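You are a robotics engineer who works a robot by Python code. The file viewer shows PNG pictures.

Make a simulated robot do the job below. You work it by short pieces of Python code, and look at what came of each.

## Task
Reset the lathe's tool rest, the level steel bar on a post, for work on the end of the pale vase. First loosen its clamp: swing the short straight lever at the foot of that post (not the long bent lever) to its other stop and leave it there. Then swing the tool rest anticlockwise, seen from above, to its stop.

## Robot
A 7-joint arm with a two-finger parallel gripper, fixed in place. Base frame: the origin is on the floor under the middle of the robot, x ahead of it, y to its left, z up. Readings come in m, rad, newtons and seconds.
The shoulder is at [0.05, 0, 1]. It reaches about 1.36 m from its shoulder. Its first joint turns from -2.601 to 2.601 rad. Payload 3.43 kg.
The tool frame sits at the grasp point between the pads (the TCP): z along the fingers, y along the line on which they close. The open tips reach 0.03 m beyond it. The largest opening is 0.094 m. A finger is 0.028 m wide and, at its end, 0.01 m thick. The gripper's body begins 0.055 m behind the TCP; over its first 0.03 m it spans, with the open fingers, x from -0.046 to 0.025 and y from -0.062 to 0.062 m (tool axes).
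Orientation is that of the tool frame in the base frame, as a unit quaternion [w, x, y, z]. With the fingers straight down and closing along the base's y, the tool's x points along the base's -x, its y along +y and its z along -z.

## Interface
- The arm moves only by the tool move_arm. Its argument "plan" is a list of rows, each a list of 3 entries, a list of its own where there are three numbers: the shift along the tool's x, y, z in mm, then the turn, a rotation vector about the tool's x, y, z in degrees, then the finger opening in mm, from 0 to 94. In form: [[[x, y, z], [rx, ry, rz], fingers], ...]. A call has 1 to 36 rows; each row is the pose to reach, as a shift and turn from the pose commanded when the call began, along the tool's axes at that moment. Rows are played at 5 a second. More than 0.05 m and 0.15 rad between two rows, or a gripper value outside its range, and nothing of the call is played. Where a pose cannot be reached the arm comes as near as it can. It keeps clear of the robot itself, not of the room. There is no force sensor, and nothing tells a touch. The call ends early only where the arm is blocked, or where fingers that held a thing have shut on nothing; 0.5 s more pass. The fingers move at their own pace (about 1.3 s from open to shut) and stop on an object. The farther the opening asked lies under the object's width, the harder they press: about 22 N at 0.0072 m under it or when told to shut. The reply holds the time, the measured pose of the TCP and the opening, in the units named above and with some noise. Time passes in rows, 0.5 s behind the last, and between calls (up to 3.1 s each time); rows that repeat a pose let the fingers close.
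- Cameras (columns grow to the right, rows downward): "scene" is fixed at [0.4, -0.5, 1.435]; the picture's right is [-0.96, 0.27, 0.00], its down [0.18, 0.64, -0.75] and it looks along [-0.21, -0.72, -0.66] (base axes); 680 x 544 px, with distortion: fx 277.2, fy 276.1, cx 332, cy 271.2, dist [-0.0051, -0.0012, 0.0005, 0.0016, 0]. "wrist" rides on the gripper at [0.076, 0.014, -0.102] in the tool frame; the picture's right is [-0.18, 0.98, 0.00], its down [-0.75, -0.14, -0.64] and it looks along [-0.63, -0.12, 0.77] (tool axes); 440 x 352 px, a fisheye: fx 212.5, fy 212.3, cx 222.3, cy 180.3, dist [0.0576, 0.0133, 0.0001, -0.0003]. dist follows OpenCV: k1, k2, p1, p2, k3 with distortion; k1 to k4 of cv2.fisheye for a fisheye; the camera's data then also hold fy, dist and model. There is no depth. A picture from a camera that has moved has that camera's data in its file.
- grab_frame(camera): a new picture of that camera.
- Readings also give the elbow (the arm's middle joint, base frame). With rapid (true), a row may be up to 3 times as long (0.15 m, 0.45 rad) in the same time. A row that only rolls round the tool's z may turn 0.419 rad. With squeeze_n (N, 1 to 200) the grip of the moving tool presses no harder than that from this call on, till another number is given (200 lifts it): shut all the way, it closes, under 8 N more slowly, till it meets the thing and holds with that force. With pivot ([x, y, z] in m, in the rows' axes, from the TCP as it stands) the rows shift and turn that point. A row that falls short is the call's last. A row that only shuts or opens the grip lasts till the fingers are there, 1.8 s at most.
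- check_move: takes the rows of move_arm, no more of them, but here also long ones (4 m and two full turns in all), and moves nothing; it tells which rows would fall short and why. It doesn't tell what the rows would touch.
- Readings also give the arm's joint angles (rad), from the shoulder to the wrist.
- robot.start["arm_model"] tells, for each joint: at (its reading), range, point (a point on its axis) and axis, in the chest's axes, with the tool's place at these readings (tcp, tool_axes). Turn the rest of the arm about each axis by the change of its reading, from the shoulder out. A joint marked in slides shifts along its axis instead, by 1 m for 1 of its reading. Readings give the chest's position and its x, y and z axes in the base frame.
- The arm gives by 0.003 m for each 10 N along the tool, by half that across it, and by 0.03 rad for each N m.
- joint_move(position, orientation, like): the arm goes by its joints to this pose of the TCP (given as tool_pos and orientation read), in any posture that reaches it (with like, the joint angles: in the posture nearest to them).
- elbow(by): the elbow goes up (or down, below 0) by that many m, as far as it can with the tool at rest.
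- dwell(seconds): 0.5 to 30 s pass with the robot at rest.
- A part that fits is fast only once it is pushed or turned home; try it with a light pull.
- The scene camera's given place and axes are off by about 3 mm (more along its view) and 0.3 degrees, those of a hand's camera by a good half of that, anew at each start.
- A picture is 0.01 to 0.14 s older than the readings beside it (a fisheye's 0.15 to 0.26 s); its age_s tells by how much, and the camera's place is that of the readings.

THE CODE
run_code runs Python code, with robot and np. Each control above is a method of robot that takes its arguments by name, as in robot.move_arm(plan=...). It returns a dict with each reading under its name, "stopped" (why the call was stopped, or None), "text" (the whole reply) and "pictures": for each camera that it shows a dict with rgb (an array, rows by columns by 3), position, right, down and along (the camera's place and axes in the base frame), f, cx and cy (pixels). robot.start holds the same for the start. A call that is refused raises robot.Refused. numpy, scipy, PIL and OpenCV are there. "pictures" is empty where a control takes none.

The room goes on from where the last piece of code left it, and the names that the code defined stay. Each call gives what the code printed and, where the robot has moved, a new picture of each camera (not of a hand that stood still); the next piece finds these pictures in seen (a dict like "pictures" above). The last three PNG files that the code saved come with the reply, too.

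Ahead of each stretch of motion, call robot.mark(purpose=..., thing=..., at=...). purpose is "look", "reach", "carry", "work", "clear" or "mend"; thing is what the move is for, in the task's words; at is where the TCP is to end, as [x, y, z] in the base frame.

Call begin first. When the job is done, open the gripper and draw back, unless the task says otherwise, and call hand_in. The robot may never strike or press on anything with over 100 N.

Request:
begin()

```text
The code runs in /workdir/runs/start0.
clock: 0.0
tool_pos: [-0.1265, -0.9802, 1.2568]
orientation: [-0.001, 0.0, 1.0, 0.0]
grip_width: 0.094
joint angles: [1.749, 2.002, 0.298, 0.298, 0.0, -2.002, -1.749]
elbow: [-0.1093, -0.8881, 1.4162]
chest position: [0.0004, -0.0006, 1.0004]
chest axes: [[1.0, 0.0, 0.0], [0.0, 1.0, 0.0], [0.0, 0.0, 1.0]]
at 0 s; pictures: scene, wrist
```

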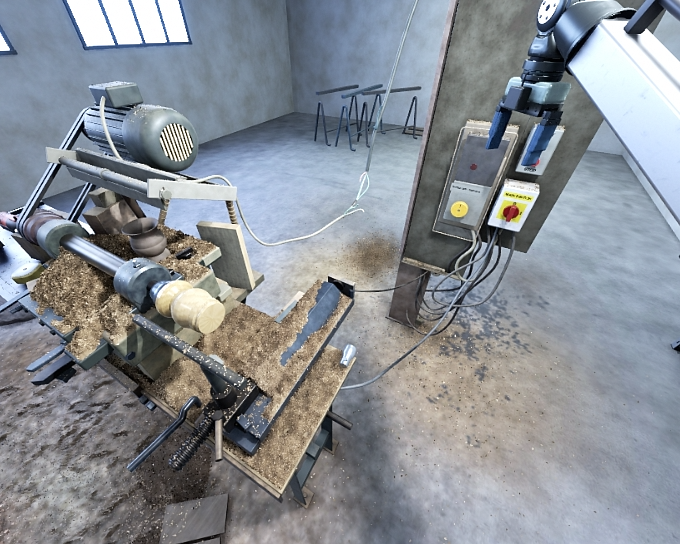

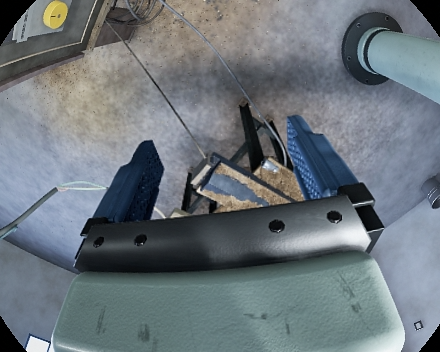

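```python
import cv2, numpy as np
from PIL import Image
s=robot.start
print({k:v for k,v in s.items() if k not in('pictures',)})
for k,p in s['pictures'].items():
    print(k,{a:b for a,b in p.items() if a!='rgb'})
sc=s['pictures']['scene']
def crop(img,x0,y0,x1,y1,k,name):
    c=cv2.resize(img[y0:y1,x0:x1],None,fx=k,fy=k,interpolation=cv2.INTER_CUBIC)
    Image.fromarray(c).save(name)
crop(sc['rgb'],100,260,300,490,5,'a.png')
crop(sc['rgb'],0,150,380,520,3,'b.png')
```

```text
{'stopped': None, 'text': 'clock: 0.0\ntool_pos: [-0.1265, -0.9802, 1.2568]\norientation: [-0.001, 0.0, 1.0, 0.0]\ngrip_width: 0.094\njoint angles: [1.749, 2.002, 0.298, 0.298, 0.0, -2.002, -1.749]\nelbow: [-0.1093, -0.8881, 1.4162]\nchest position: [0.0004, -0.0006, 1.0004]\nchest axes: [[1.0, 0.0, 0.0], [0.0, 1.0, 0.0], [0.0, 0.0, 1.0]]', 'clock': 0.0, 'tool_pos': [-0.1265, -0.9802, 1.2568], 'orientation': [-0.001, 0.0, 1.0, 0.0], 'grip_width': 0.094, 'joint angles': [1.749, 2.002, 0.298, 0.298, 0.0, -2.002, -1.749], 'elbow': [-0.1093, -0.8881, 1.4162], 'chest position': [0.0004, -0.0006, 1.0004], 'chest axes': [[1.0, 0.0, 0.0], [0.0, 1.0, 0.0], [0.0, 0.0, 1.0]], 'arm_model': {'at': [1.74917, 2.00137, 0.29758, 0.29758, -0.00017, -2.00119, -1.74934], 'range': [[-2.56563, 2.56563], [0.66323, 2.40855], [0.0, 0.33161], [0.0, 0.33161], [-2.86234, 2.86234], [-2.00713, 2.00713], [-3.00197, 3.00197]], 'point': [[0.05, 0.0, -0.13], [0.05, 0.0, 0.0], [-0.0593, -0.606, 0.2828], [-0.1105, -0.8901, 0.4154], [-0.1105, -0.8901, 0.4154], [-0.1266, -0.9796, 0.4571], [-0.1266, -0.9796, 0.3921]], 'axis': [[0.0, 0.0, -1.0], [-0.9841, 0.1774, 0.0], [-0.1612, -0.8943, 0.4173], [-0.1612, -0.8943, 0.4173], [-0.1612, -0.8943, 0.4173], [-0.9841, 0.1775, 0.0002], [-0.0002, -0.0001, -1.0]], 'slides': [False, False, True,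 True, False, False, False], 'tcp': [-0.1266, -0.9796, 0.2571], 'tool_axes': [[-1.0, -0.0002, 0.0002], [-0.0002, 1.0, -0.0001], [-0.0002, -0.0001, -1.0]]}}
scene {'position': array([ 0.4  , -0.5  ,  1.435]), 'right': array([-0.9616,  0.2745,  0.    ]), 'down': array([ 0.1819,  0.6372, -0.7489]), 'along': array([-0.2056, -0.7201, -0.6627]), 'f': 277.2, 'cx': 332.0, 'cy': 271.2, 'fy': 276.1, 'dist': array([-0.0051, -0.0012,  0.0005,  0.0016,  0.    ]), 'model': 'radial', 'age_s': 0.03}
wrist {'position': array([-0.2028, -0.9663,  1.3599]), 'right': array([0.1857, 0.9826, 0.    ]), 'down': array([ 0.7526, -0.1423,  0.643 ]), 'along': array([ 0.6318, -0.1195, -0.7658]), 'f': 212.5, 'cx': 222.3, 'cy': 180.3, 'fy': 212.3, 'dist': array([ 0.0576,  0.0133,  0.0001, -0.0003]), 'model': 'fisheye', 'age_s': 0.231}
at 0 s; pictures: a.png, b.png
```

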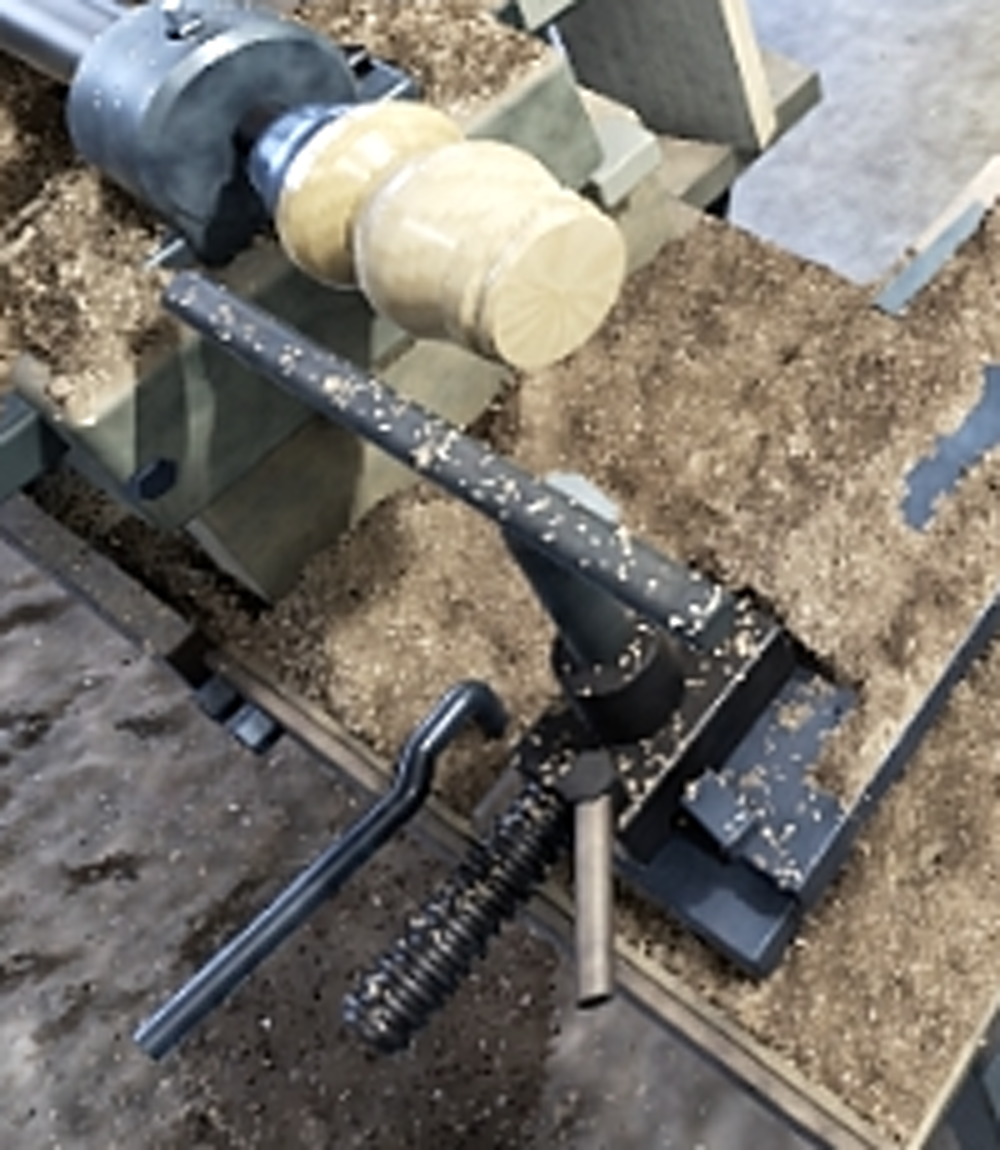

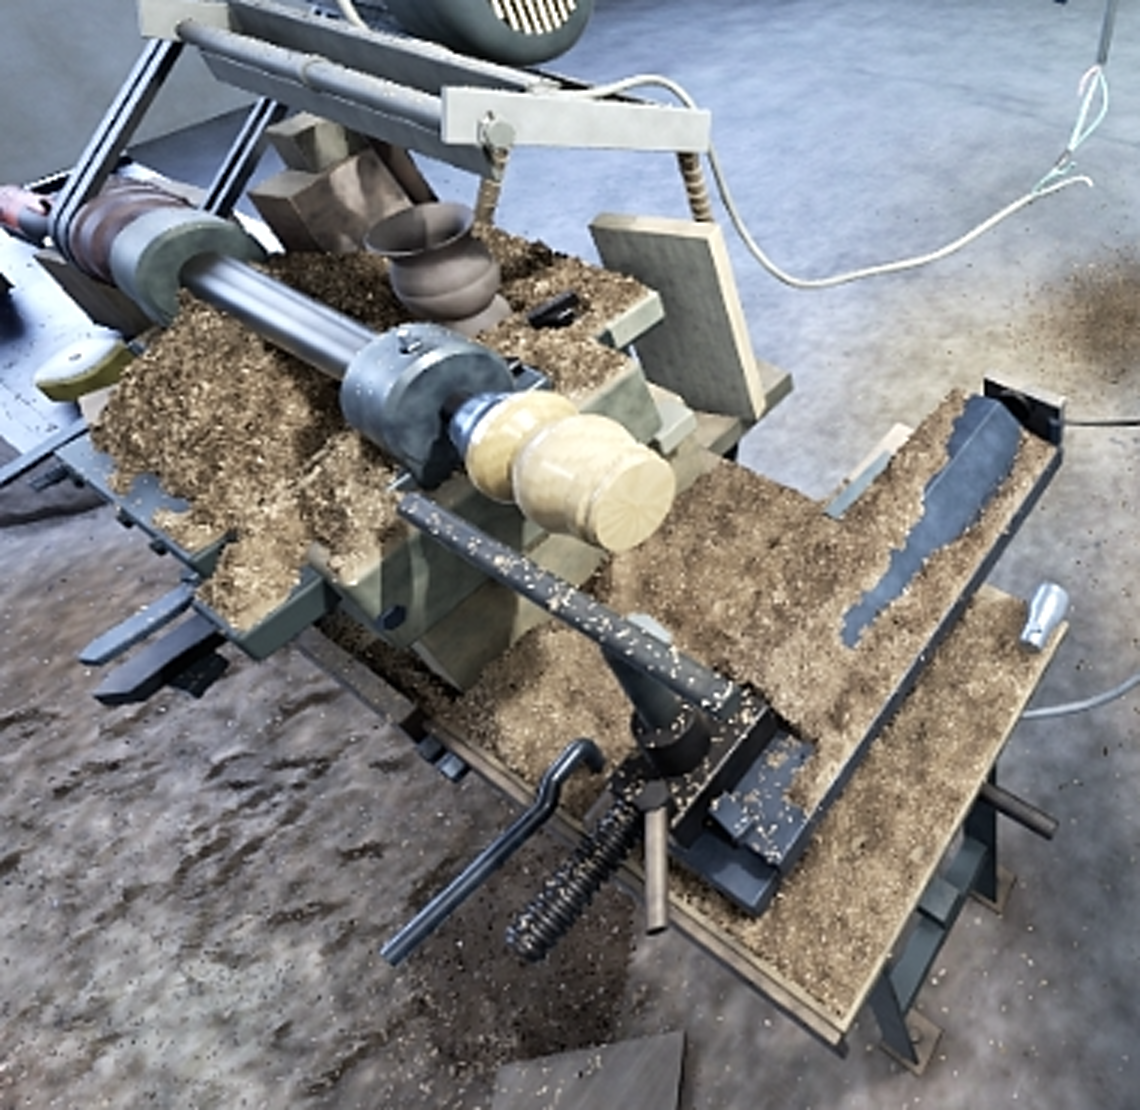

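```python
def avg(cam,n=8):
    ims=[];p=None
    for i in range(n):
        r=robot.grab_frame(camera=cam)
        p=r['pictures'][cam]; ims.append(p['rgb'].astype(np.float32))
    p=dict(p); p['rgb']=np.mean(ims,0)
    return p,r
S0,r=avg('scene',6)
W0,r=avg('wrist',4)
print(r['text'])
def crop(img,x0,y0,x1,y1,k,name,g=1.0):
    im=np.clip(img[y0:y1,x0:x1].astype(np.float32)/255,0,1)**g
    c=cv2.resize(im,None,fx=k,fy=k,interpolation=cv2.INTER_CUBIC)
    Image.fromarray((np.clip(c,0,1)*255).astype(np.uint8)).save(name)
crop(S0['rgb'],170,350,270,470,9,'a.png',0.55)
crop(W0['rgb'],140,90,320,230,6,'b.png',0.8)
```

```text
taken
at 0 s; pictures: a.png, b.png
```

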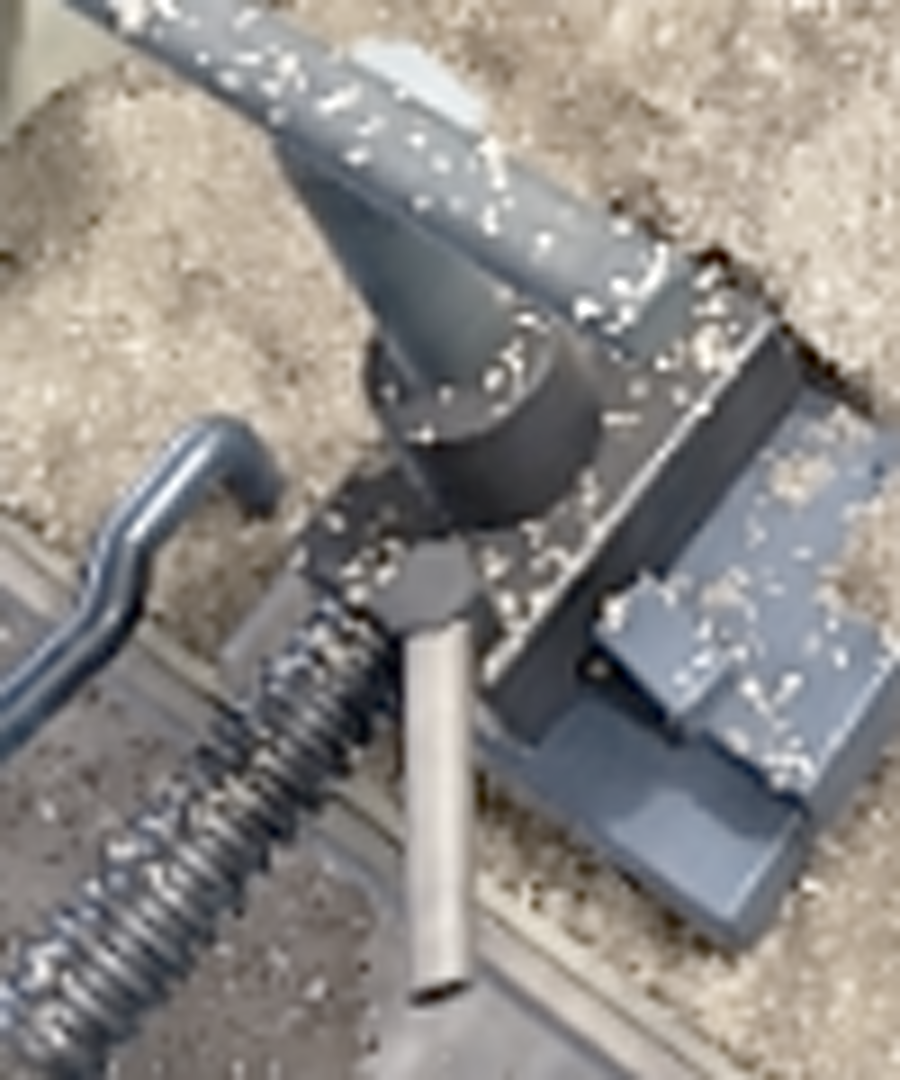

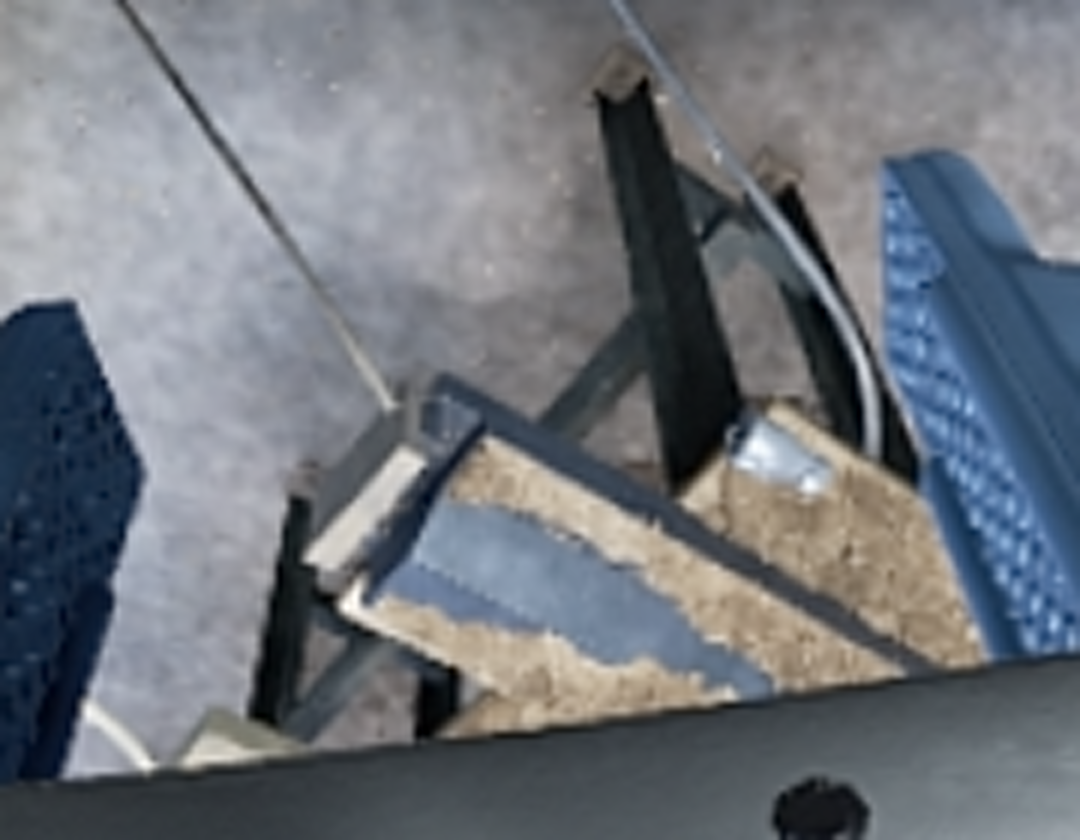

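```python
from scipy.spatial.transform import Rotation as Rot
def K(p): return np.array([[p['f'],0,p['cx']],[0,p['fy'],p['cy']],[0,0,1.]])
def RC(p): return np.stack([p['right'],p['down'],p['along']],1)
def ray(p,u,v):
    pt=np.array([[[u,v]]],float)
    if p['model']=='fisheye': n=cv2.fisheye.undistortPoints(pt,K(p),np.array(p['dist']))[0,0]
    else: n=cv2.undistortPoints(pt,K(p),np.array(p['dist']))[0,0]
    d=RC(p)@np.array([n[0],n[1],1]); return np.array(p['position']),d/np.linalg.norm(d)
def proj(p,P):
    P=np.atleast_2d(np.array(P,float)); c=(P-p['position'])@RC(p)
    if p['model']=='fisheye':
        r=np.hypot(c[:,0],c[:,1]); th=np.arctan2(r,c[:,2]); k=p['dist']
        td=th*(1+k[0]*th**2+k[1]*th**4+k[2]*th**6+k[3]*th**8)
        return np.stack([p['cx']+p['f']*td*c[:,0]/r,p['cy']+p['fy']*td*c[:,1]/r],1)
    return cv2.projectPoints(c,np.zeros(3),np.zeros(3),K(p),np.array(p['dist']))[0][:,0]
def tri(*obs):
    A=np.zeros((3,3));b=np.zeros(3);rs=[]
    for p,u,v in obs:
        o,d=ray(p,u,v);M=np.eye(3)-np.outer(d,d);A+=M;b+=M@o;rs.append((o,M))
    X=np.linalg.solve(A,b); return X,[round(float(np.linalg.norm(M@(X-o))),4) for o,M in rs]
def onz(p,u,v,z):
    o,d=ray(p,u,v); return o+d*(z-o[2])/d[2]
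np.set_printoptions(precision=4,suppress=True)
print(tri((S0,348,354),(W0,269.5,165.3)))
print(tri((S0,356,358),(W0,269.2,156.7)))
print('endplate',tri((S0,354.3,282.5),(W0,140+422/6-.5,90+450/6-.5)))
print('endplate',tri((S0,328.3,276),(W0,140+310/6-.5,90+562/6-.5)))
print('foot',tri((S0,333,448),(W0,140+622/6-.5,90+75/6-.5)))
for z in (0.75,0.8,0.85,0.9,0.95,1.0):
    print(z,'hub',onz(S0,217,414.5,z),'tip',onz(S0,218.5,459.5,z),'barL',onz(S0,135,317,z),'barR',onz(S0,243,383,z))
```

```text
(array([ 0.2459, -0.8845,  0.7714]), [0.0006, 0.0006])
(array([ 0.2241, -0.8799,  0.7498]), [0.0015, 0.0015])
endplate (array([ 0.1619, -1.0755,  0.8378]), [0.0028, 0.0028])
endplate (array([ 0.2294, -1.1514,  0.8227]), [0.0043, 0.0043])
foot (array([ 0.288 , -0.9085, -0.0337]), [0.0108, 0.0108])
0.75 hub [ 0.5888 -0.8273  0.75  ] tip [ 0.5838 -0.7313  0.75  ] barL [ 0.8459 -1.205   0.75  ] barR [ 0.5261 -0.8899  0.75  ]
0.8 hub [ 0.575  -0.8034  0.8   ] tip [ 0.5704 -0.7145  0.8   ] barL [ 0.8133 -1.1535  0.8   ] barR [ 0.5169 -0.8614  0.8   ]
0.85 hub [ 0.5612 -0.7795  0.85  ] tip [ 0.557  -0.6976  0.85  ] barL [ 0.7808 -1.1021  0.85  ] barR [ 0.5077 -0.8329  0.85  ]
0.9 hub [ 0.5474 -0.7556  0.9   ] tip [ 0.5435 -0.6807  0.9   ] barL [ 0.7482 -1.0506  0.9   ] barR [ 0.4985 -0.8045  0.9   ]
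0.95 hub [ 0.5336 -0.7317  0.95  ] tip [ 0.5301 -0.6638  0.95  ] barL [ 0.7157 -0.9992  0.95  ] barR [ 0.4893 -0.776   0.95  ]
1.0 hub [ 0.5199 -0.7078  1.    ] tip [ 0.5167 -0.6469  1.    ] barL [ 0.6831 -0.9477  1.    ] barR [ 0.4801 -0.7476  1.    ]
at 0 s; pictures: none, as the robot has not moved
```

```python
from scipy.spatial.transform import Slerp
cmdP=np.array([-0.1266,-0.9798,1.257]); cmdR=Rot.from_matrix(np.diag([-1.,1,-1]))
def Rdown(az):
    a=np.radians(az); x=np.array([np.cos(a),np.sin(a),0]); z=np.array([0,0,-1.]); return Rot.from_matrix(np.stack([x,np.cross(z,x),z],1))
def rows(poses):
    return [[[float(v) for v in cmdR.inv().apply(P-cmdP)*1000],[float(v) for v in np.degrees((cmdR.inv()*R).as_rotvec())],float(g)] for P,R,g in poses]
def mR(r):
    q=r['orientation']; return Rot.from_quat([q[1],q[2],q[3],q[0]])
def play(poses,**kw):
    global cmdP,cmdR,cmdG,last
    r=robot.move_arm(plan=rows(poses),**kw); last=r
    print(r['text'])
    cmdP,cmdR,cmdG=np.array(poses[-1][0]),poses[-1][1],poses[-1][2]
    print('stopped',r['stopped'],'err mm',(np.array(r['tool_pos'])-cmdP)*1000,'deg',np.degrees((mR(r)*cmdR.inv()).as_rotvec()))
    return r
cmdG=94
def ease(t,a=0.25):
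    v=1/(1-a)
    if t<a: return v*t*t/(2*a)
    if t>1-a: return 1-v*(1-t)**2/(2*a)
    return v*(t-a/2)
def path(P1,R1,g1,n,ctrl=(),P0=None,R0=None,g0=None):
    P0=cmdP if P0 is None else P0; R0=cmdR if R0 is None else R0; g0=cmdG if g0 is None else g0
    sl=Slerp([0,1],Rot.concatenate([R0,R1])); out=[]
    for i in range(1,n+1):
        s=min(1,ease(i/n)); pts=[np.array(P0,float)]+[np.array(c,float) for c in ctrl]+[np.array(P1,float)]
        while len(pts)>1: pts=[a*(1-s)+b*s for a,b in zip(pts[:-1],pts[1:])]
        out.append((pts[0],sl(s),g0+(g1-g0)*s))
    return out
print(tri((S0,362,200),(W0,57,188)))
T=[0.36,-0.76,1.08]
pl=path(T,Rdown(150),94,17)
print(robot.check_move(plan=rows(pl))['text'])
robot.mark(purpose='reach',thing='short straight clamp lever',at=[0.557,-0.715,0.86])
r=play(pl)
W1,_=avg('wrist',4); S1,_=avg('scene',3)
crop(W1['rgb'],0,0,440,260,3,'a.png',0.8)
```

```text
(array([ 0.0248, -1.4397,  0.9699]), [0.0453, 0.0453])
every row is in reach
clock: 3.9
tool_pos: [0.3595, -0.7595, 1.0807]
orientation: [-0.001, 0.257, 0.967, -0.001]
grip_width: 0.094
joint angles: [1.182, 1.901, 0.183, 0.183, -0.005, -1.899, -0.663]
elbow: [0.3244, -0.6698, 1.2483]
joints allow a turn about the tool's z of: [3.665, -2.269]
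chest position: [0.0004, -0.0006, 1.0004]
chest axes: [[1.0, 0.0, 0.0], [0.0, 1.0, 0.0], [0.0, 0.0, 1.0]]
stopped None err mm [-0.5  0.5  0.7] deg [-0.081   0.1403  0.2331]
at 4 s; pictures: scene, wrist, a.png
```

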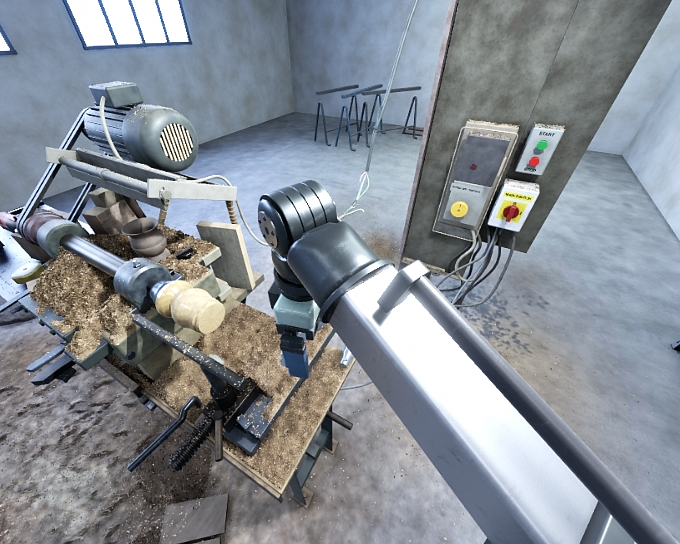

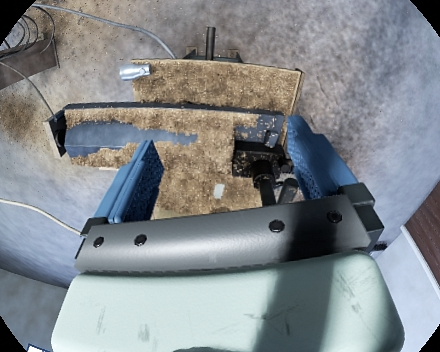

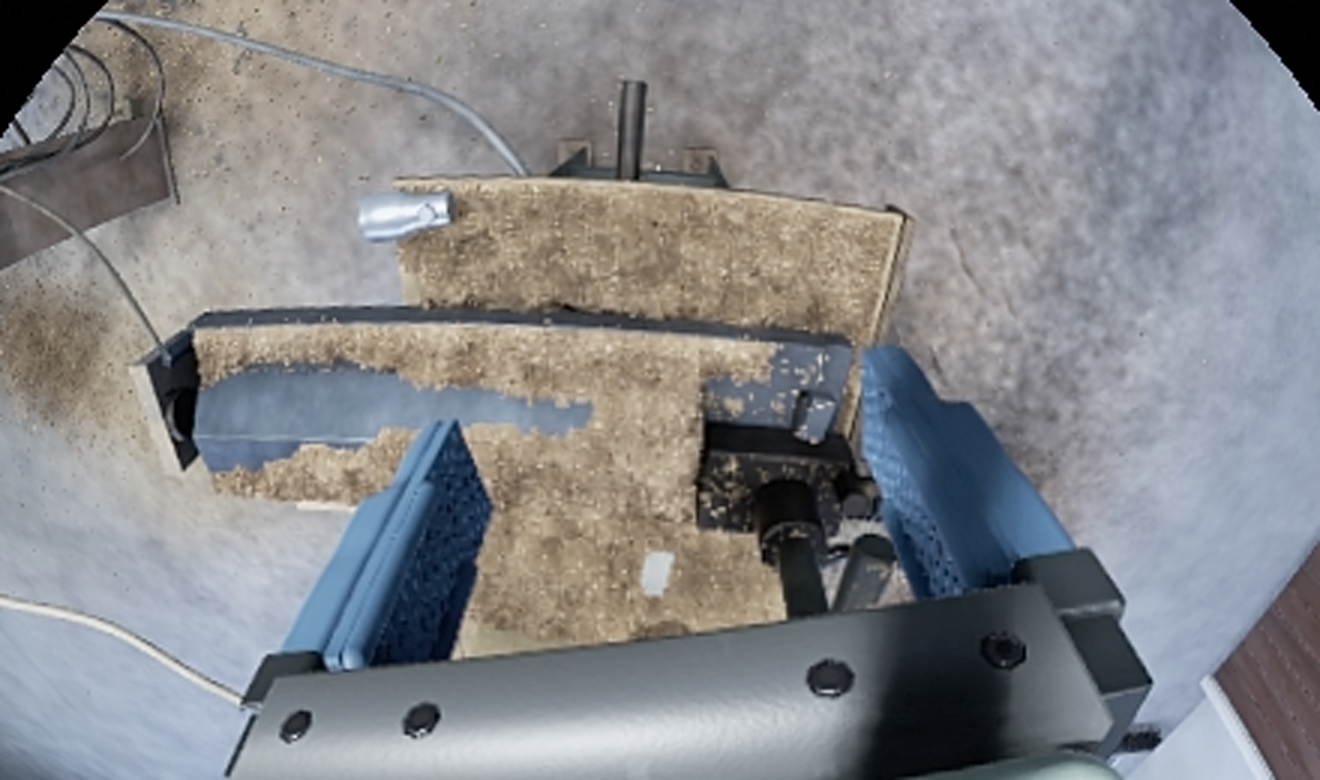

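```python
W1,_=avg('wrist',10)
crop(W1['rgb'],220,105,320,215,10,'a.png',0.5)
crop(S0['rgb'],180,350,280,460,10,'b.png',0.55)
```

```text
at 4 s; pictures: a.png, b.png
```

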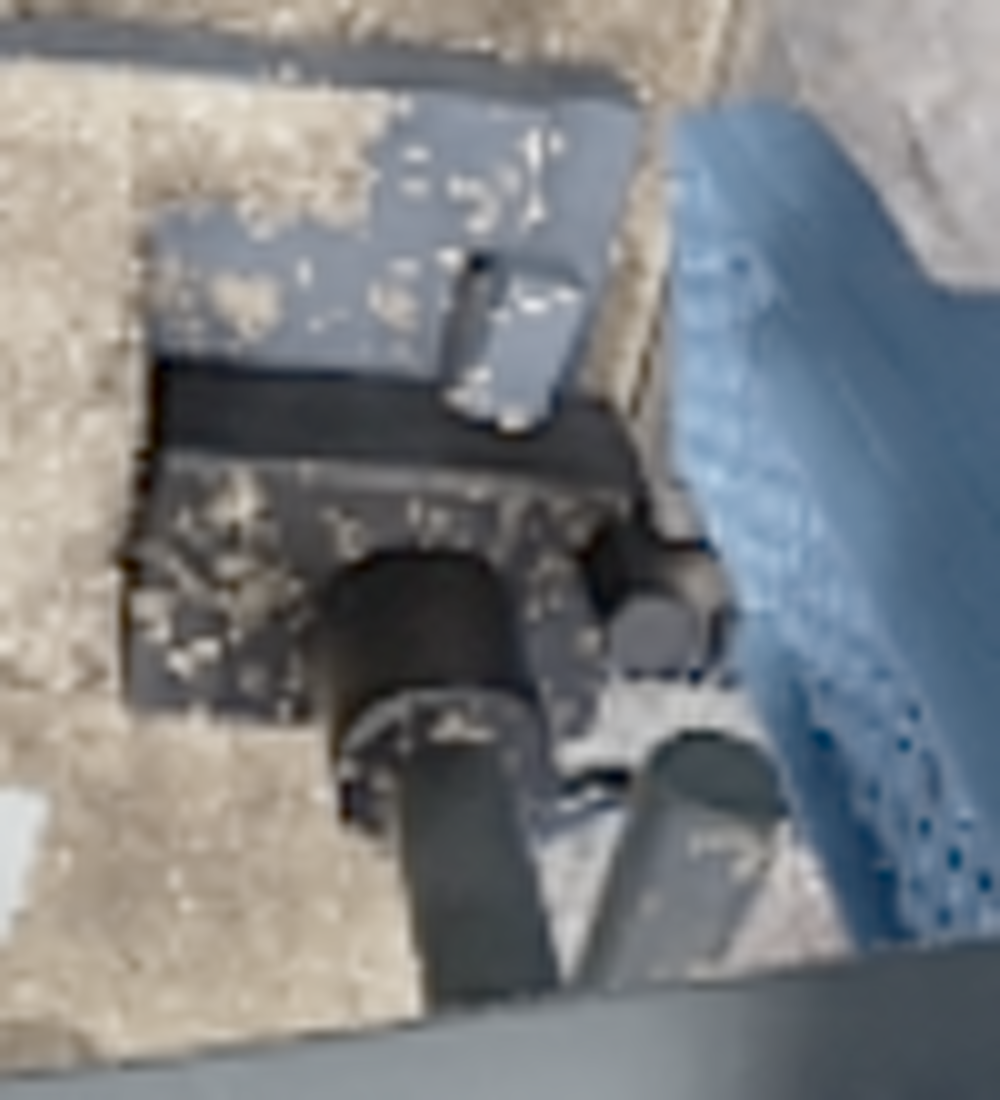

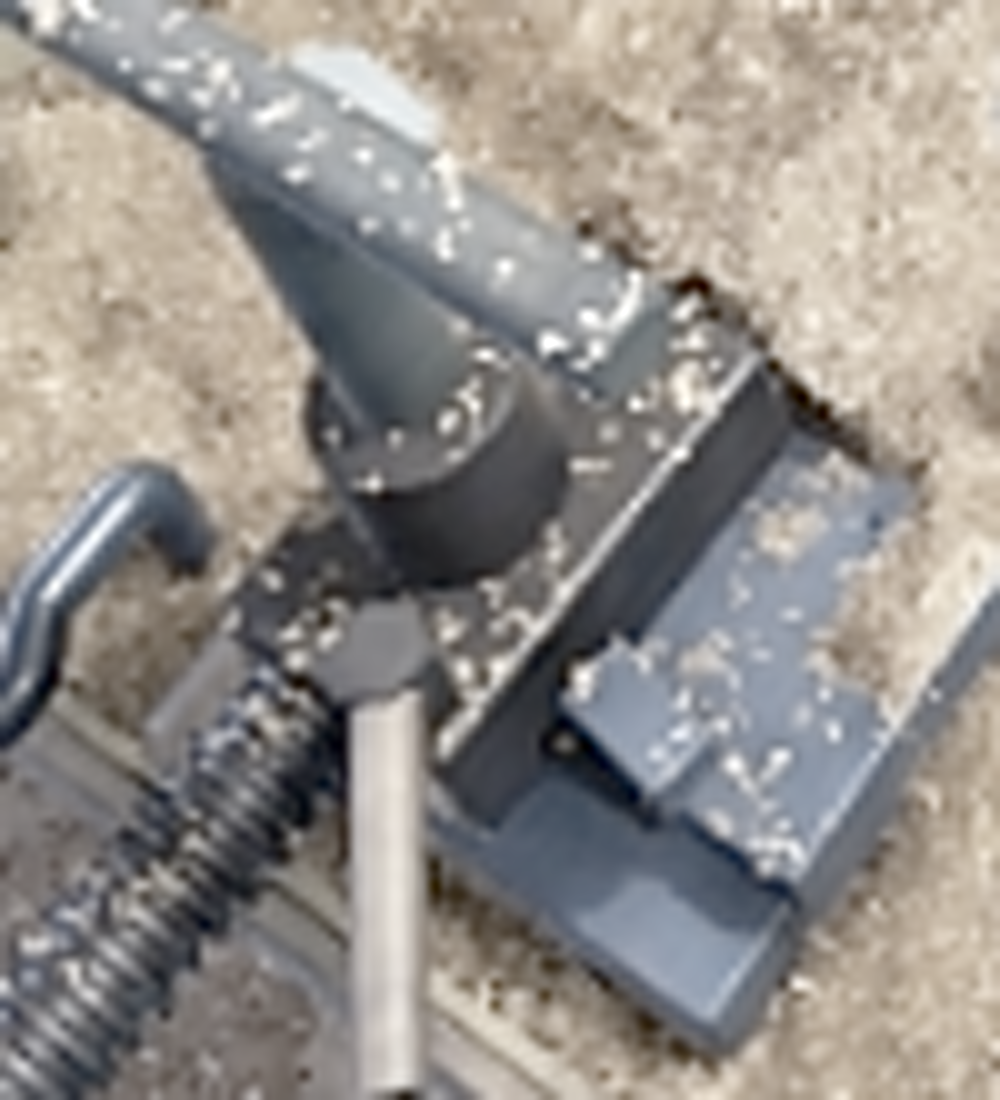

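```python
w=lambda x,y:(W1,220+x/10-.5,105+y/10-.5)
s_=lambda x,y:(S0,180+x/10-.5,350+y/10-.5)
print('hub top',tri(w(655,635),s_(375,650)))
print('bar end',tri(w(715,775),s_(635,345)))
print('collar top',tri(w(445,770),s_(412,418)))
print('block c1',tri(w(160,452),s_(762,355)))
print('block c2',tri(w(635,495),s_(440,765)))
print('plate c',tri(w(640,103),s_(797,885)))
print('chips',tri(w(243,302),s_(790,532)),tri(w(392,300),s_(705,662)),tri(w(240,505),s_(690,385)))
for z in (0.84,0.85,0.86,0.87): print(z,onz(S0,218.2,419.5,z),onz(S0,218.5,459.5,z))
for z in (0.95,0.96,0.97,0.98): print(z,onz(S0,135,317,z),onz(S0,243,384,z))
```

```text
hub top (array([ 0.5568, -0.7719,  0.8636]), [0.0011, 0.0011])
bar end (array([ 0.4823, -0.7526,  0.9863]), [0.0009, 0.0009])
collar top (array([ 0.5493, -0.8161,  0.8727]), [0.0016, 0.0016])
block c1 (array([ 0.4842, -0.8332,  0.8254]), [0.001, 0.001])
block c2 (array([ 0.5549, -0.7645,  0.8233]), [0.0006, 0.0006])
plate c (array([ 0.4848, -0.7207,  0.8218]), [0.0033, 0.0033])
chips (array([ 0.4868, -0.8105,  0.7856]), [0.001, 0.001]) (array([ 0.5072, -0.7866,  0.7847]), [0.0016, 0.0016]) (array([ 0.4988, -0.8254,  0.8349]), [0.001, 0.001])
0.84 [ 0.5614 -0.7735  0.84  ] [ 0.5596 -0.701   0.84  ]
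0.85 [ 0.5587 -0.7689  0.85  ] [ 0.557  -0.6976  0.85  ]
0.86 [ 0.556  -0.7643  0.86  ] [ 0.5543 -0.6942  0.86  ]
0.87 [ 0.5533 -0.7597  0.87  ] [ 0.5516 -0.6908  0.87  ]
0.95 [ 0.7157 -0.9992  0.95  ] [ 0.4894 -0.7741  0.95  ]
0.96 [ 0.7092 -0.9889  0.96  ] [ 0.4876 -0.7684  0.96  ]
0.97 [ 0.7027 -0.9786  0.97  ] [ 0.4857 -0.7628  0.97  ]
0.98 [ 0.6962 -0.9683  0.98  ] [ 0.4839 -0.7571  0.98  ]
at 4 s; pictures: none, as the robot has not moved
```

```python
def overlay(p,lines,x0,y0,x1,y1,k,name,g=0.7):
    im=np.clip(p['rgb'][y0:y1,x0:x1].astype(np.float32)/255,0,1)**g
    c=(np.clip(cv2.resize(im,None,fx=k,fy=k,interpolation=cv2.INTER_CUBIC),0,1)*255).astype(np.uint8).copy()
    for L,col in lines:
        uv=(proj(p,L)-[x0,y0]+.5)*k
        if len(uv)==1: cv2.circle(c,tuple(int(v) for v in uv[0]),4,col,1)
        else: cv2.polylines(c,[np.round(uv).astype(np.int32)],False,col,1,cv2.LINE_AA)
    Image.fromarray(c).save(name)
def hand(P,R):
    L=[]
    for z,col in((-0.055,(255,0,0)),(-0.085,(0,255,0)),(-0.115,(255,255,0)),(-0.145,(255,0,255))):
        L.append((P+R.apply([[-.046,-.062,z],[.025,-.062,z],[.025,.062,z],[-.046,.062,z],[-.046,-.062,z]]),col))
    L.append((P+R.apply([[0,0,0.03],[0,0,-0.2]]),(0,255,255)))
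    L.append((P+R.apply([[0.076,0.014,-0.102]]),(255,0,0)))
    return L
overlay(S0,hand(np.array([-0.1266,-0.9798,1.257]),Rdown(180)),460,0,620,180,6,'a.png')
overlay(S1,hand(cmdP,cmdR),230,170,400,390,5,'b.png')
```

```text
at 4 s; pictures: a.png, b.png
```

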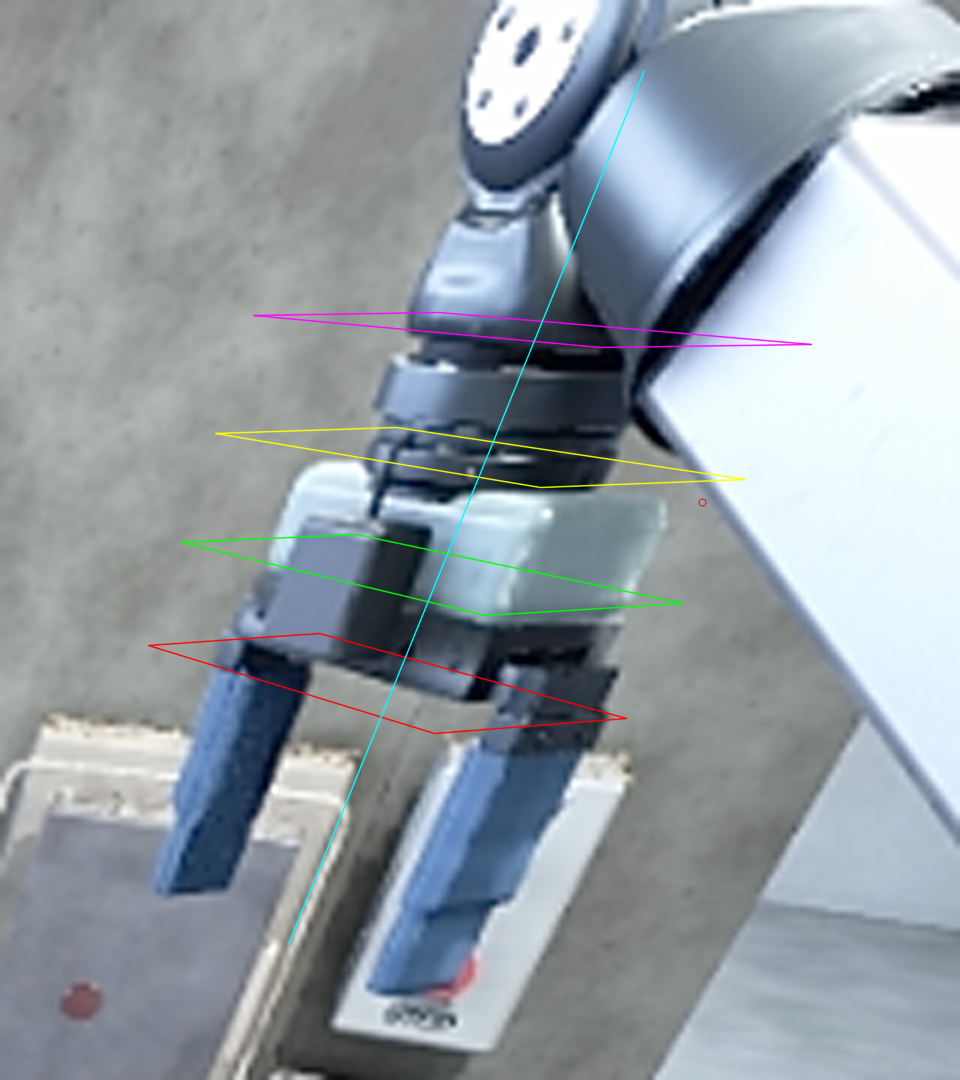

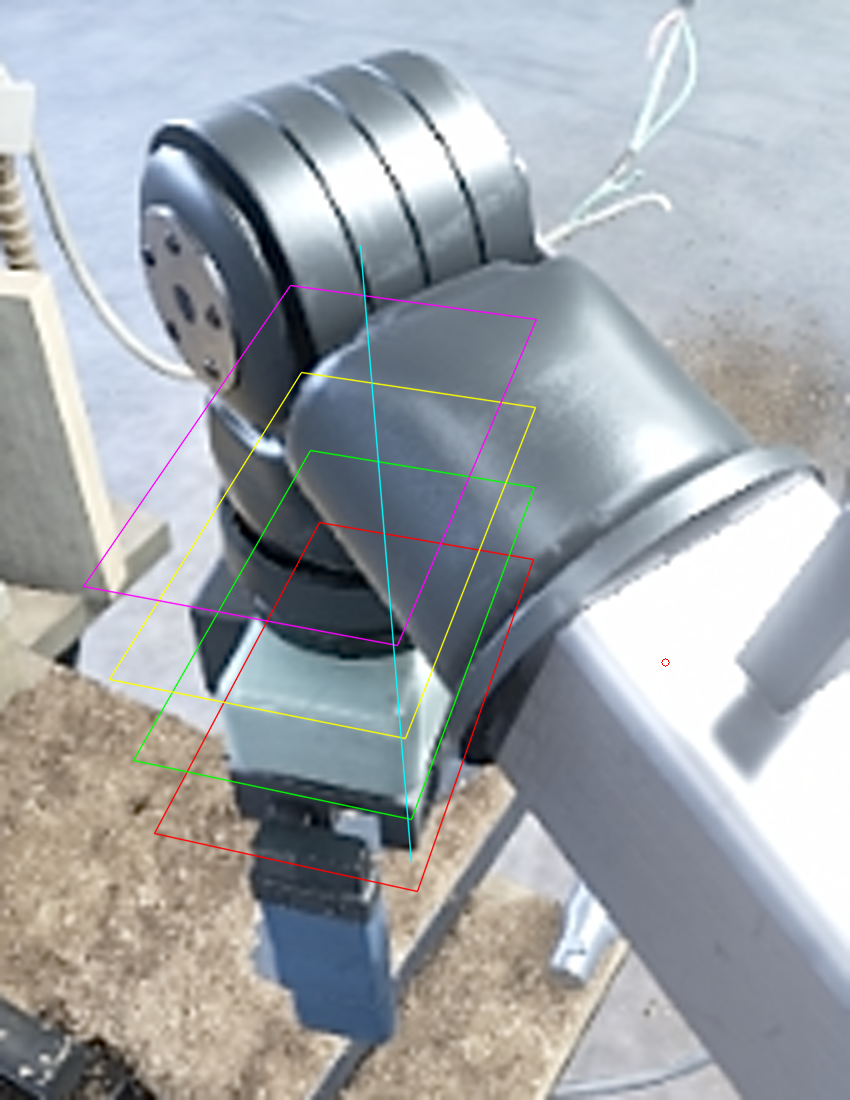

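```python
def Rlean(az,t):
    a=np.radians(az);t=np.radians(t); e=np.array([np.cos(a),np.sin(a),0]);up=np.array([0,0,1.])
    z=-e*np.sin(t)-up*np.cos(t); x=e*np.cos(t)-up*np.sin(t)
    return Rot.from_matrix(np.stack([x,np.cross(z,x),z],1))
Rg=Rlean(91,40); G=np.array([0.556,-0.714,0.855])
pre=G-Rg.apply([0,0,0.075])
pl=path(pre,Rg,50,13,ctrl=[[0.53,-0.61,1.03]])
def handpts(g):
    pts=[]
    def box(x0,x1,y0,y1,z0,z1):
        for x in np.linspace(x0,x1,5):
            for y in np.linspace(y0,y1,7):
                for z in np.linspace(z0,z1,7): pts.append([x,y,z])
    h=g/2000
    box(-.014,.014,h,h+.014,-.055,.03);box(-.014,.014,-h-.014,-h,-.055,.03)
    box(-.046,.025,-.062,.062,-.105,-.055);box(-.045,.045,-.045,.045,-.25,-.105);box(.025,.1,-.01,.04,-.125,-.08)
    return np.array(pts)
def segd(X,A,B):
    A=np.array(A);B=np.array(B);t=np.clip((X-A)@(B-A)/((B-A)@(B-A)),0,1);return np.linalg.norm(X-A-t[:,None]*(B-A),axis=1).min()
barA,barB=[0.482,-0.753,0.986],[0.692,-0.962,0.986]
cl=[round(segd(P+R.apply(handpts(g)),barA,barB)-0.012,3) for P,R,g in pl];print(cl)
c=robot.check_move(plan=rows(pl))['text'];print(c)
if min(cl)>0.02 and 'every row' in c:
    r=play(pl)
    W2,_=avg('wrist',8); S2,_=avg('scene',3)
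    crop(W2['rgb'],110,50,330,220,5,'a.png',0.6)
```

```text
[np.float64(0.093), np.float64(0.082), np.float64(0.07), np.float64(0.065), np.float64(0.046), np.float64(0.039), np.float64(0.04), np.float64(0.05), np.float64(0.063), np.float64(0.076), np.float64(0.075), np.float64(0.075), np.float64(0.075)]
every row is in reach
clock: 7.0
tool_pos: [0.5561, -0.666, 0.913]
orientation: [0.244, 0.659, 0.67, -0.24]
grip_width: 0.0502
joint angles: [0.817, 1.66, 0.119, 0.119, -0.494, -1.152, 0.822]
elbow: [0.4859, -0.4642, 1.0584]
joints allow a turn about the tool's z of: [2.094, -3.84]
chest position: [0.0004, -0.0006, 1.0004]
chest axes: [[1.0, 0.0, 0.0], [0.0, 1.0, 0.0], [0.0, 0.0, 1.0]]
stopped None err mm [ 0.9414 -0.2017  0.5467] deg [-0.0216  0.0001 -0.0517]
at 7 s; pictures: scene, wrist, a.png
```

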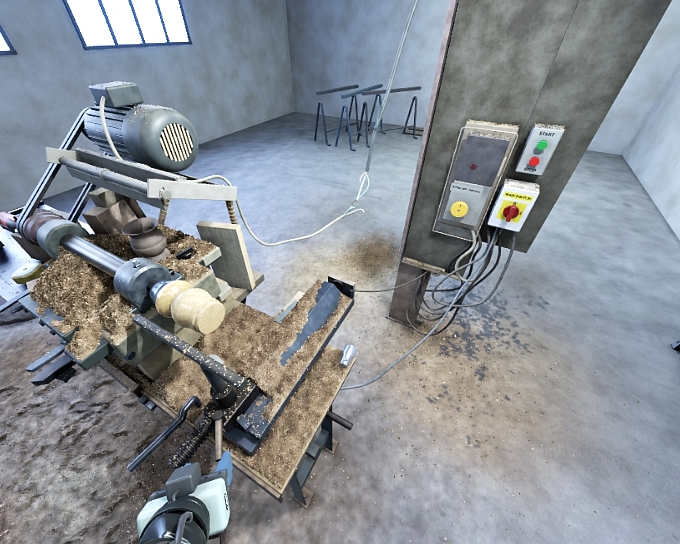

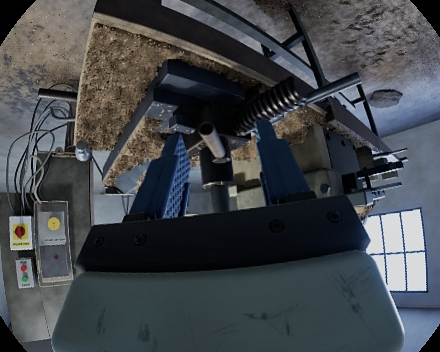

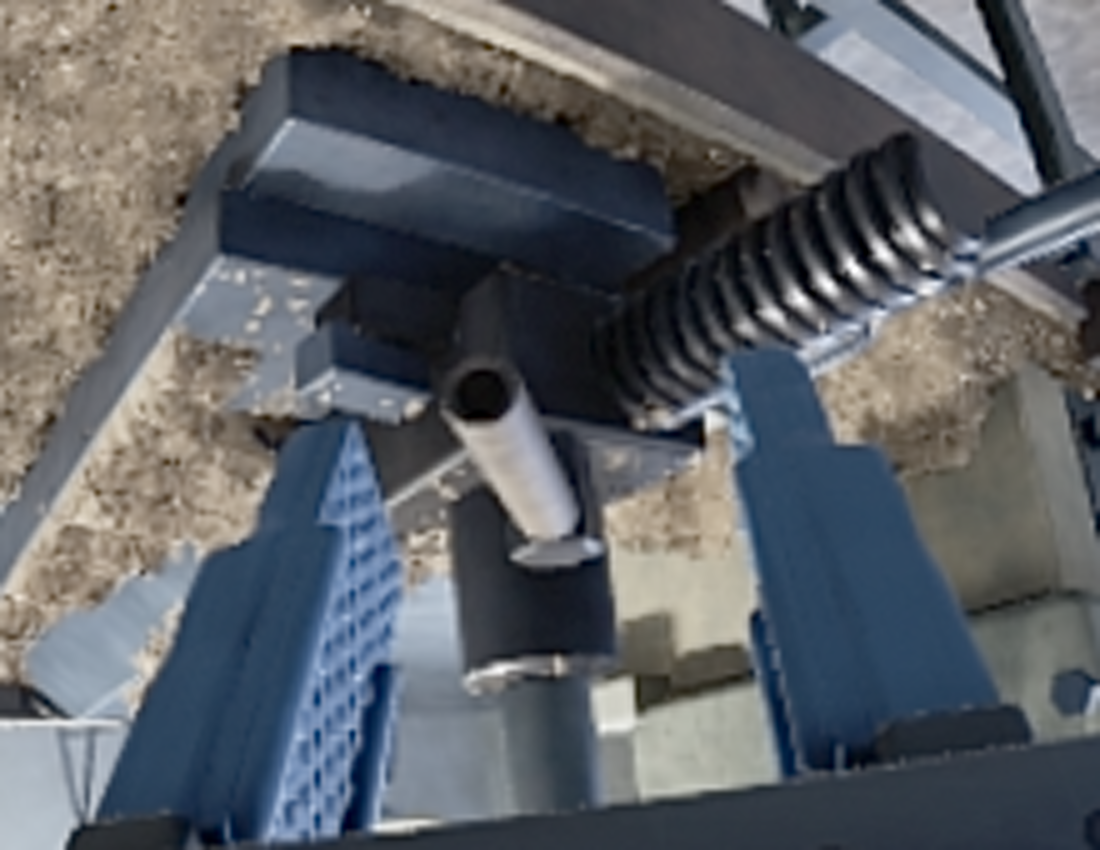

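```python
w2=lambda x,y:(W2,110+x/5-.5,50+y/5-.5)
print(W2['position'],cmdP+cmdR.apply([0.076,0.014,-0.102]))
print('hub top',tri(w(655,635),s_(375,650),w2(557,552)),tri(w(655,635),w2(557,552)),tri(s_(375,650),w2(557,552)))
print('tip',tri((S0,170+440/9-.5,350+992/9-.5),w2(480,392)))
print('root',tri(s_(386,705),w2(549,512)))
print('collar top',tri(w(445,770),s_(412,418),w2(543,675)),tri(w(445,770),w2(543,675)))
print('plate c',tri(w(640,103),s_(797,885),w2(218,255)))
print('bent tip',tri((S0,129.5,468),(W2,357,78)))
print('screw tip',tri((S0,174.5,464.5),w2(925,190)))
def circ(c,r,n=30):
    a=np.linspace(0,2*np.pi,n);return np.array(c)+np.stack([r*np.cos(a),r*np.sin(a),0*a],1)
crop(S2['rgb'],120,390,270,544,6,'a.png',0.7)
crop(W2['rgb'],0,0,440,260,3,'b.png',0.6)
```

```text
[ 0.5676 -0.5398  0.9406] [ 0.567  -0.5418  0.9417]
hub top (array([ 0.5487, -0.7677,  0.8753]), [0.0021, 0.0054, 0.0038]) (array([ 0.5455, -0.7683,  0.8755]), [0.0008, 0.0008]) (array([ 0.5492, -0.7648,  0.8776]), [0.0043, 0.0043])
tip (array([ 0.5475, -0.6882,  0.8724]), [0.0037, 0.0037])
root (array([ 0.5491, -0.7571,  0.8706]), [0.0041, 0.0041])
collar top (array([ 0.5369, -0.8064,  0.8943]), [0.0051, 0.0073, 0.0035]) (array([ 0.533 , -0.81  ,  0.8949]), [0.0003, 0.0003])
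plate c (array([ 0.4868, -0.7216,  0.8136]), [0.003, 0.0047, 0.002])
bent tip (array([ 0.7306, -0.7481,  0.7995]), [0.0056, 0.0056])
screw tip (array([ 0.6355, -0.7188,  0.8276]), [0.0058, 0.0058])
at 7 s; pictures: a.png, b.png
```

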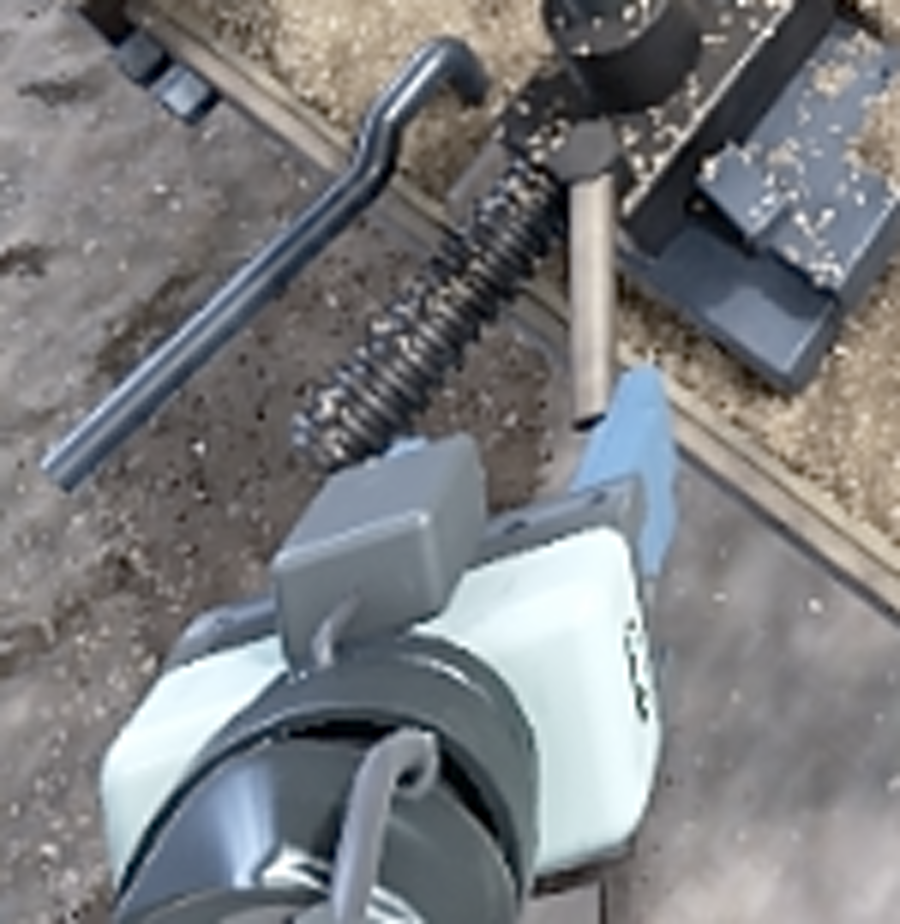

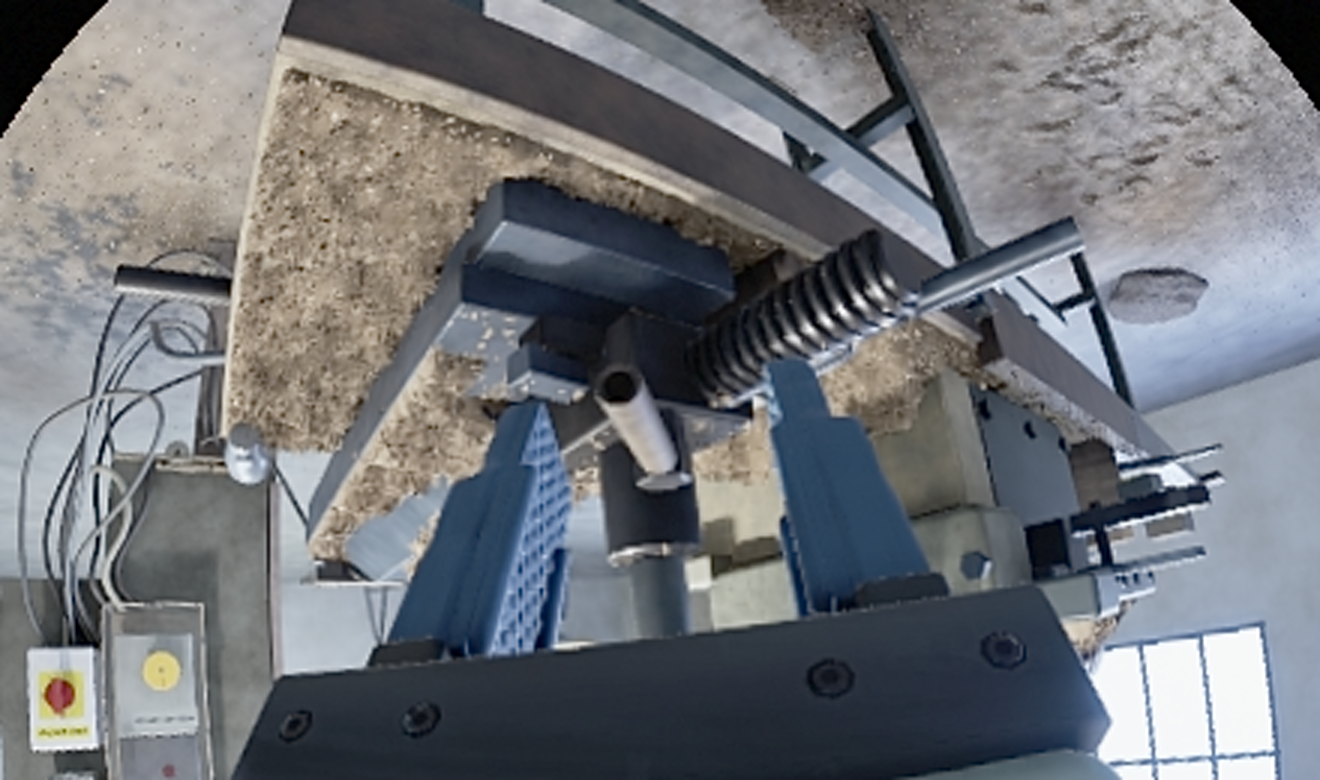

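```python
def tiles(items,name,h=10,k=12,g=0.7,cols=5):
    T=[]
    for lab,p,u,v in items:
        im=np.clip(p['rgb'].astype(np.float32)/255,0,1)**g
        M=np.array([[k,0,h*k-u*k],[0,k,h*k-v*k]],float)
        c=(np.clip(cv2.warpAffine(im,M,(2*h*k,2*h*k),flags=cv2.INTER_CUBIC),0,1)*255).astype(np.uint8).copy()
        cv2.drawMarker(c,(h*k,h*k),(255,0,0),cv2.MARKER_CROSS,14,1);cv2.putText(c,lab,(3,14),0,0.5,(0,255,0),1);T.append(c)
    while len(T)%cols:T.append(T[0]*0)
    Image.fromarray(np.vstack([np.hstack(T[i:i+cols]) for i in range(0,len(T),cols)])).save(name)
C={'S':S0,'W0':W0,'W1':W1,'W2':W2}
obs={
'hub':{'S':s_(375,650)[1:],'W1':w(655,635)[1:],'W2':w2(557,552)[1:]},
'plate':{'S':s_(797,885)[1:],'W1':w(640,103)[1:],'W2':w2(218,255)[1:]},
'lowpl':{'S':s_(715,1018)[1:],'W2':w2(290,118)[1:]},
'tabc':{'S':(280.5,493.5),'W1':(298.5,70.5),'W2':(93.5,17.5)},
'rod':{'S':(350.5,426),'W1':(210.7,26.5),'W2':(38.5,92.5)},
'yellow':{'S':(458.5,209),'W0':(55,14),'W2':(53,223)},
'red':{'S':(510.5,212),'W2':(19.3,231)},
'bent':{'S':(129.3,468.7),'W2':(359,77.5)},
'tip':{'S':(218.2,459.7),'W2':w2(480,392)[1:]},
'sock':{'S':(348,354.5),'W1':(134,71),'W2':(82,151)},
'barend':{'S':s_(635,345)[1:],'W1':w(715,775)[1:]},
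'blk1':{'S':s_(762,355)[1:],'W1':w(160,452)[1:]},
'bolt':{'S':(130.3,355.3),'W2':(325.3,188)},
}
it=[(n+' '+c,C[c],*uv) for n,o in obs.items() for c,uv in o.items()]
tiles(it[:20],'a.png');tiles(it[20:],'b.png')
```

```text
at 7 s; pictures: a.png, b.png
```

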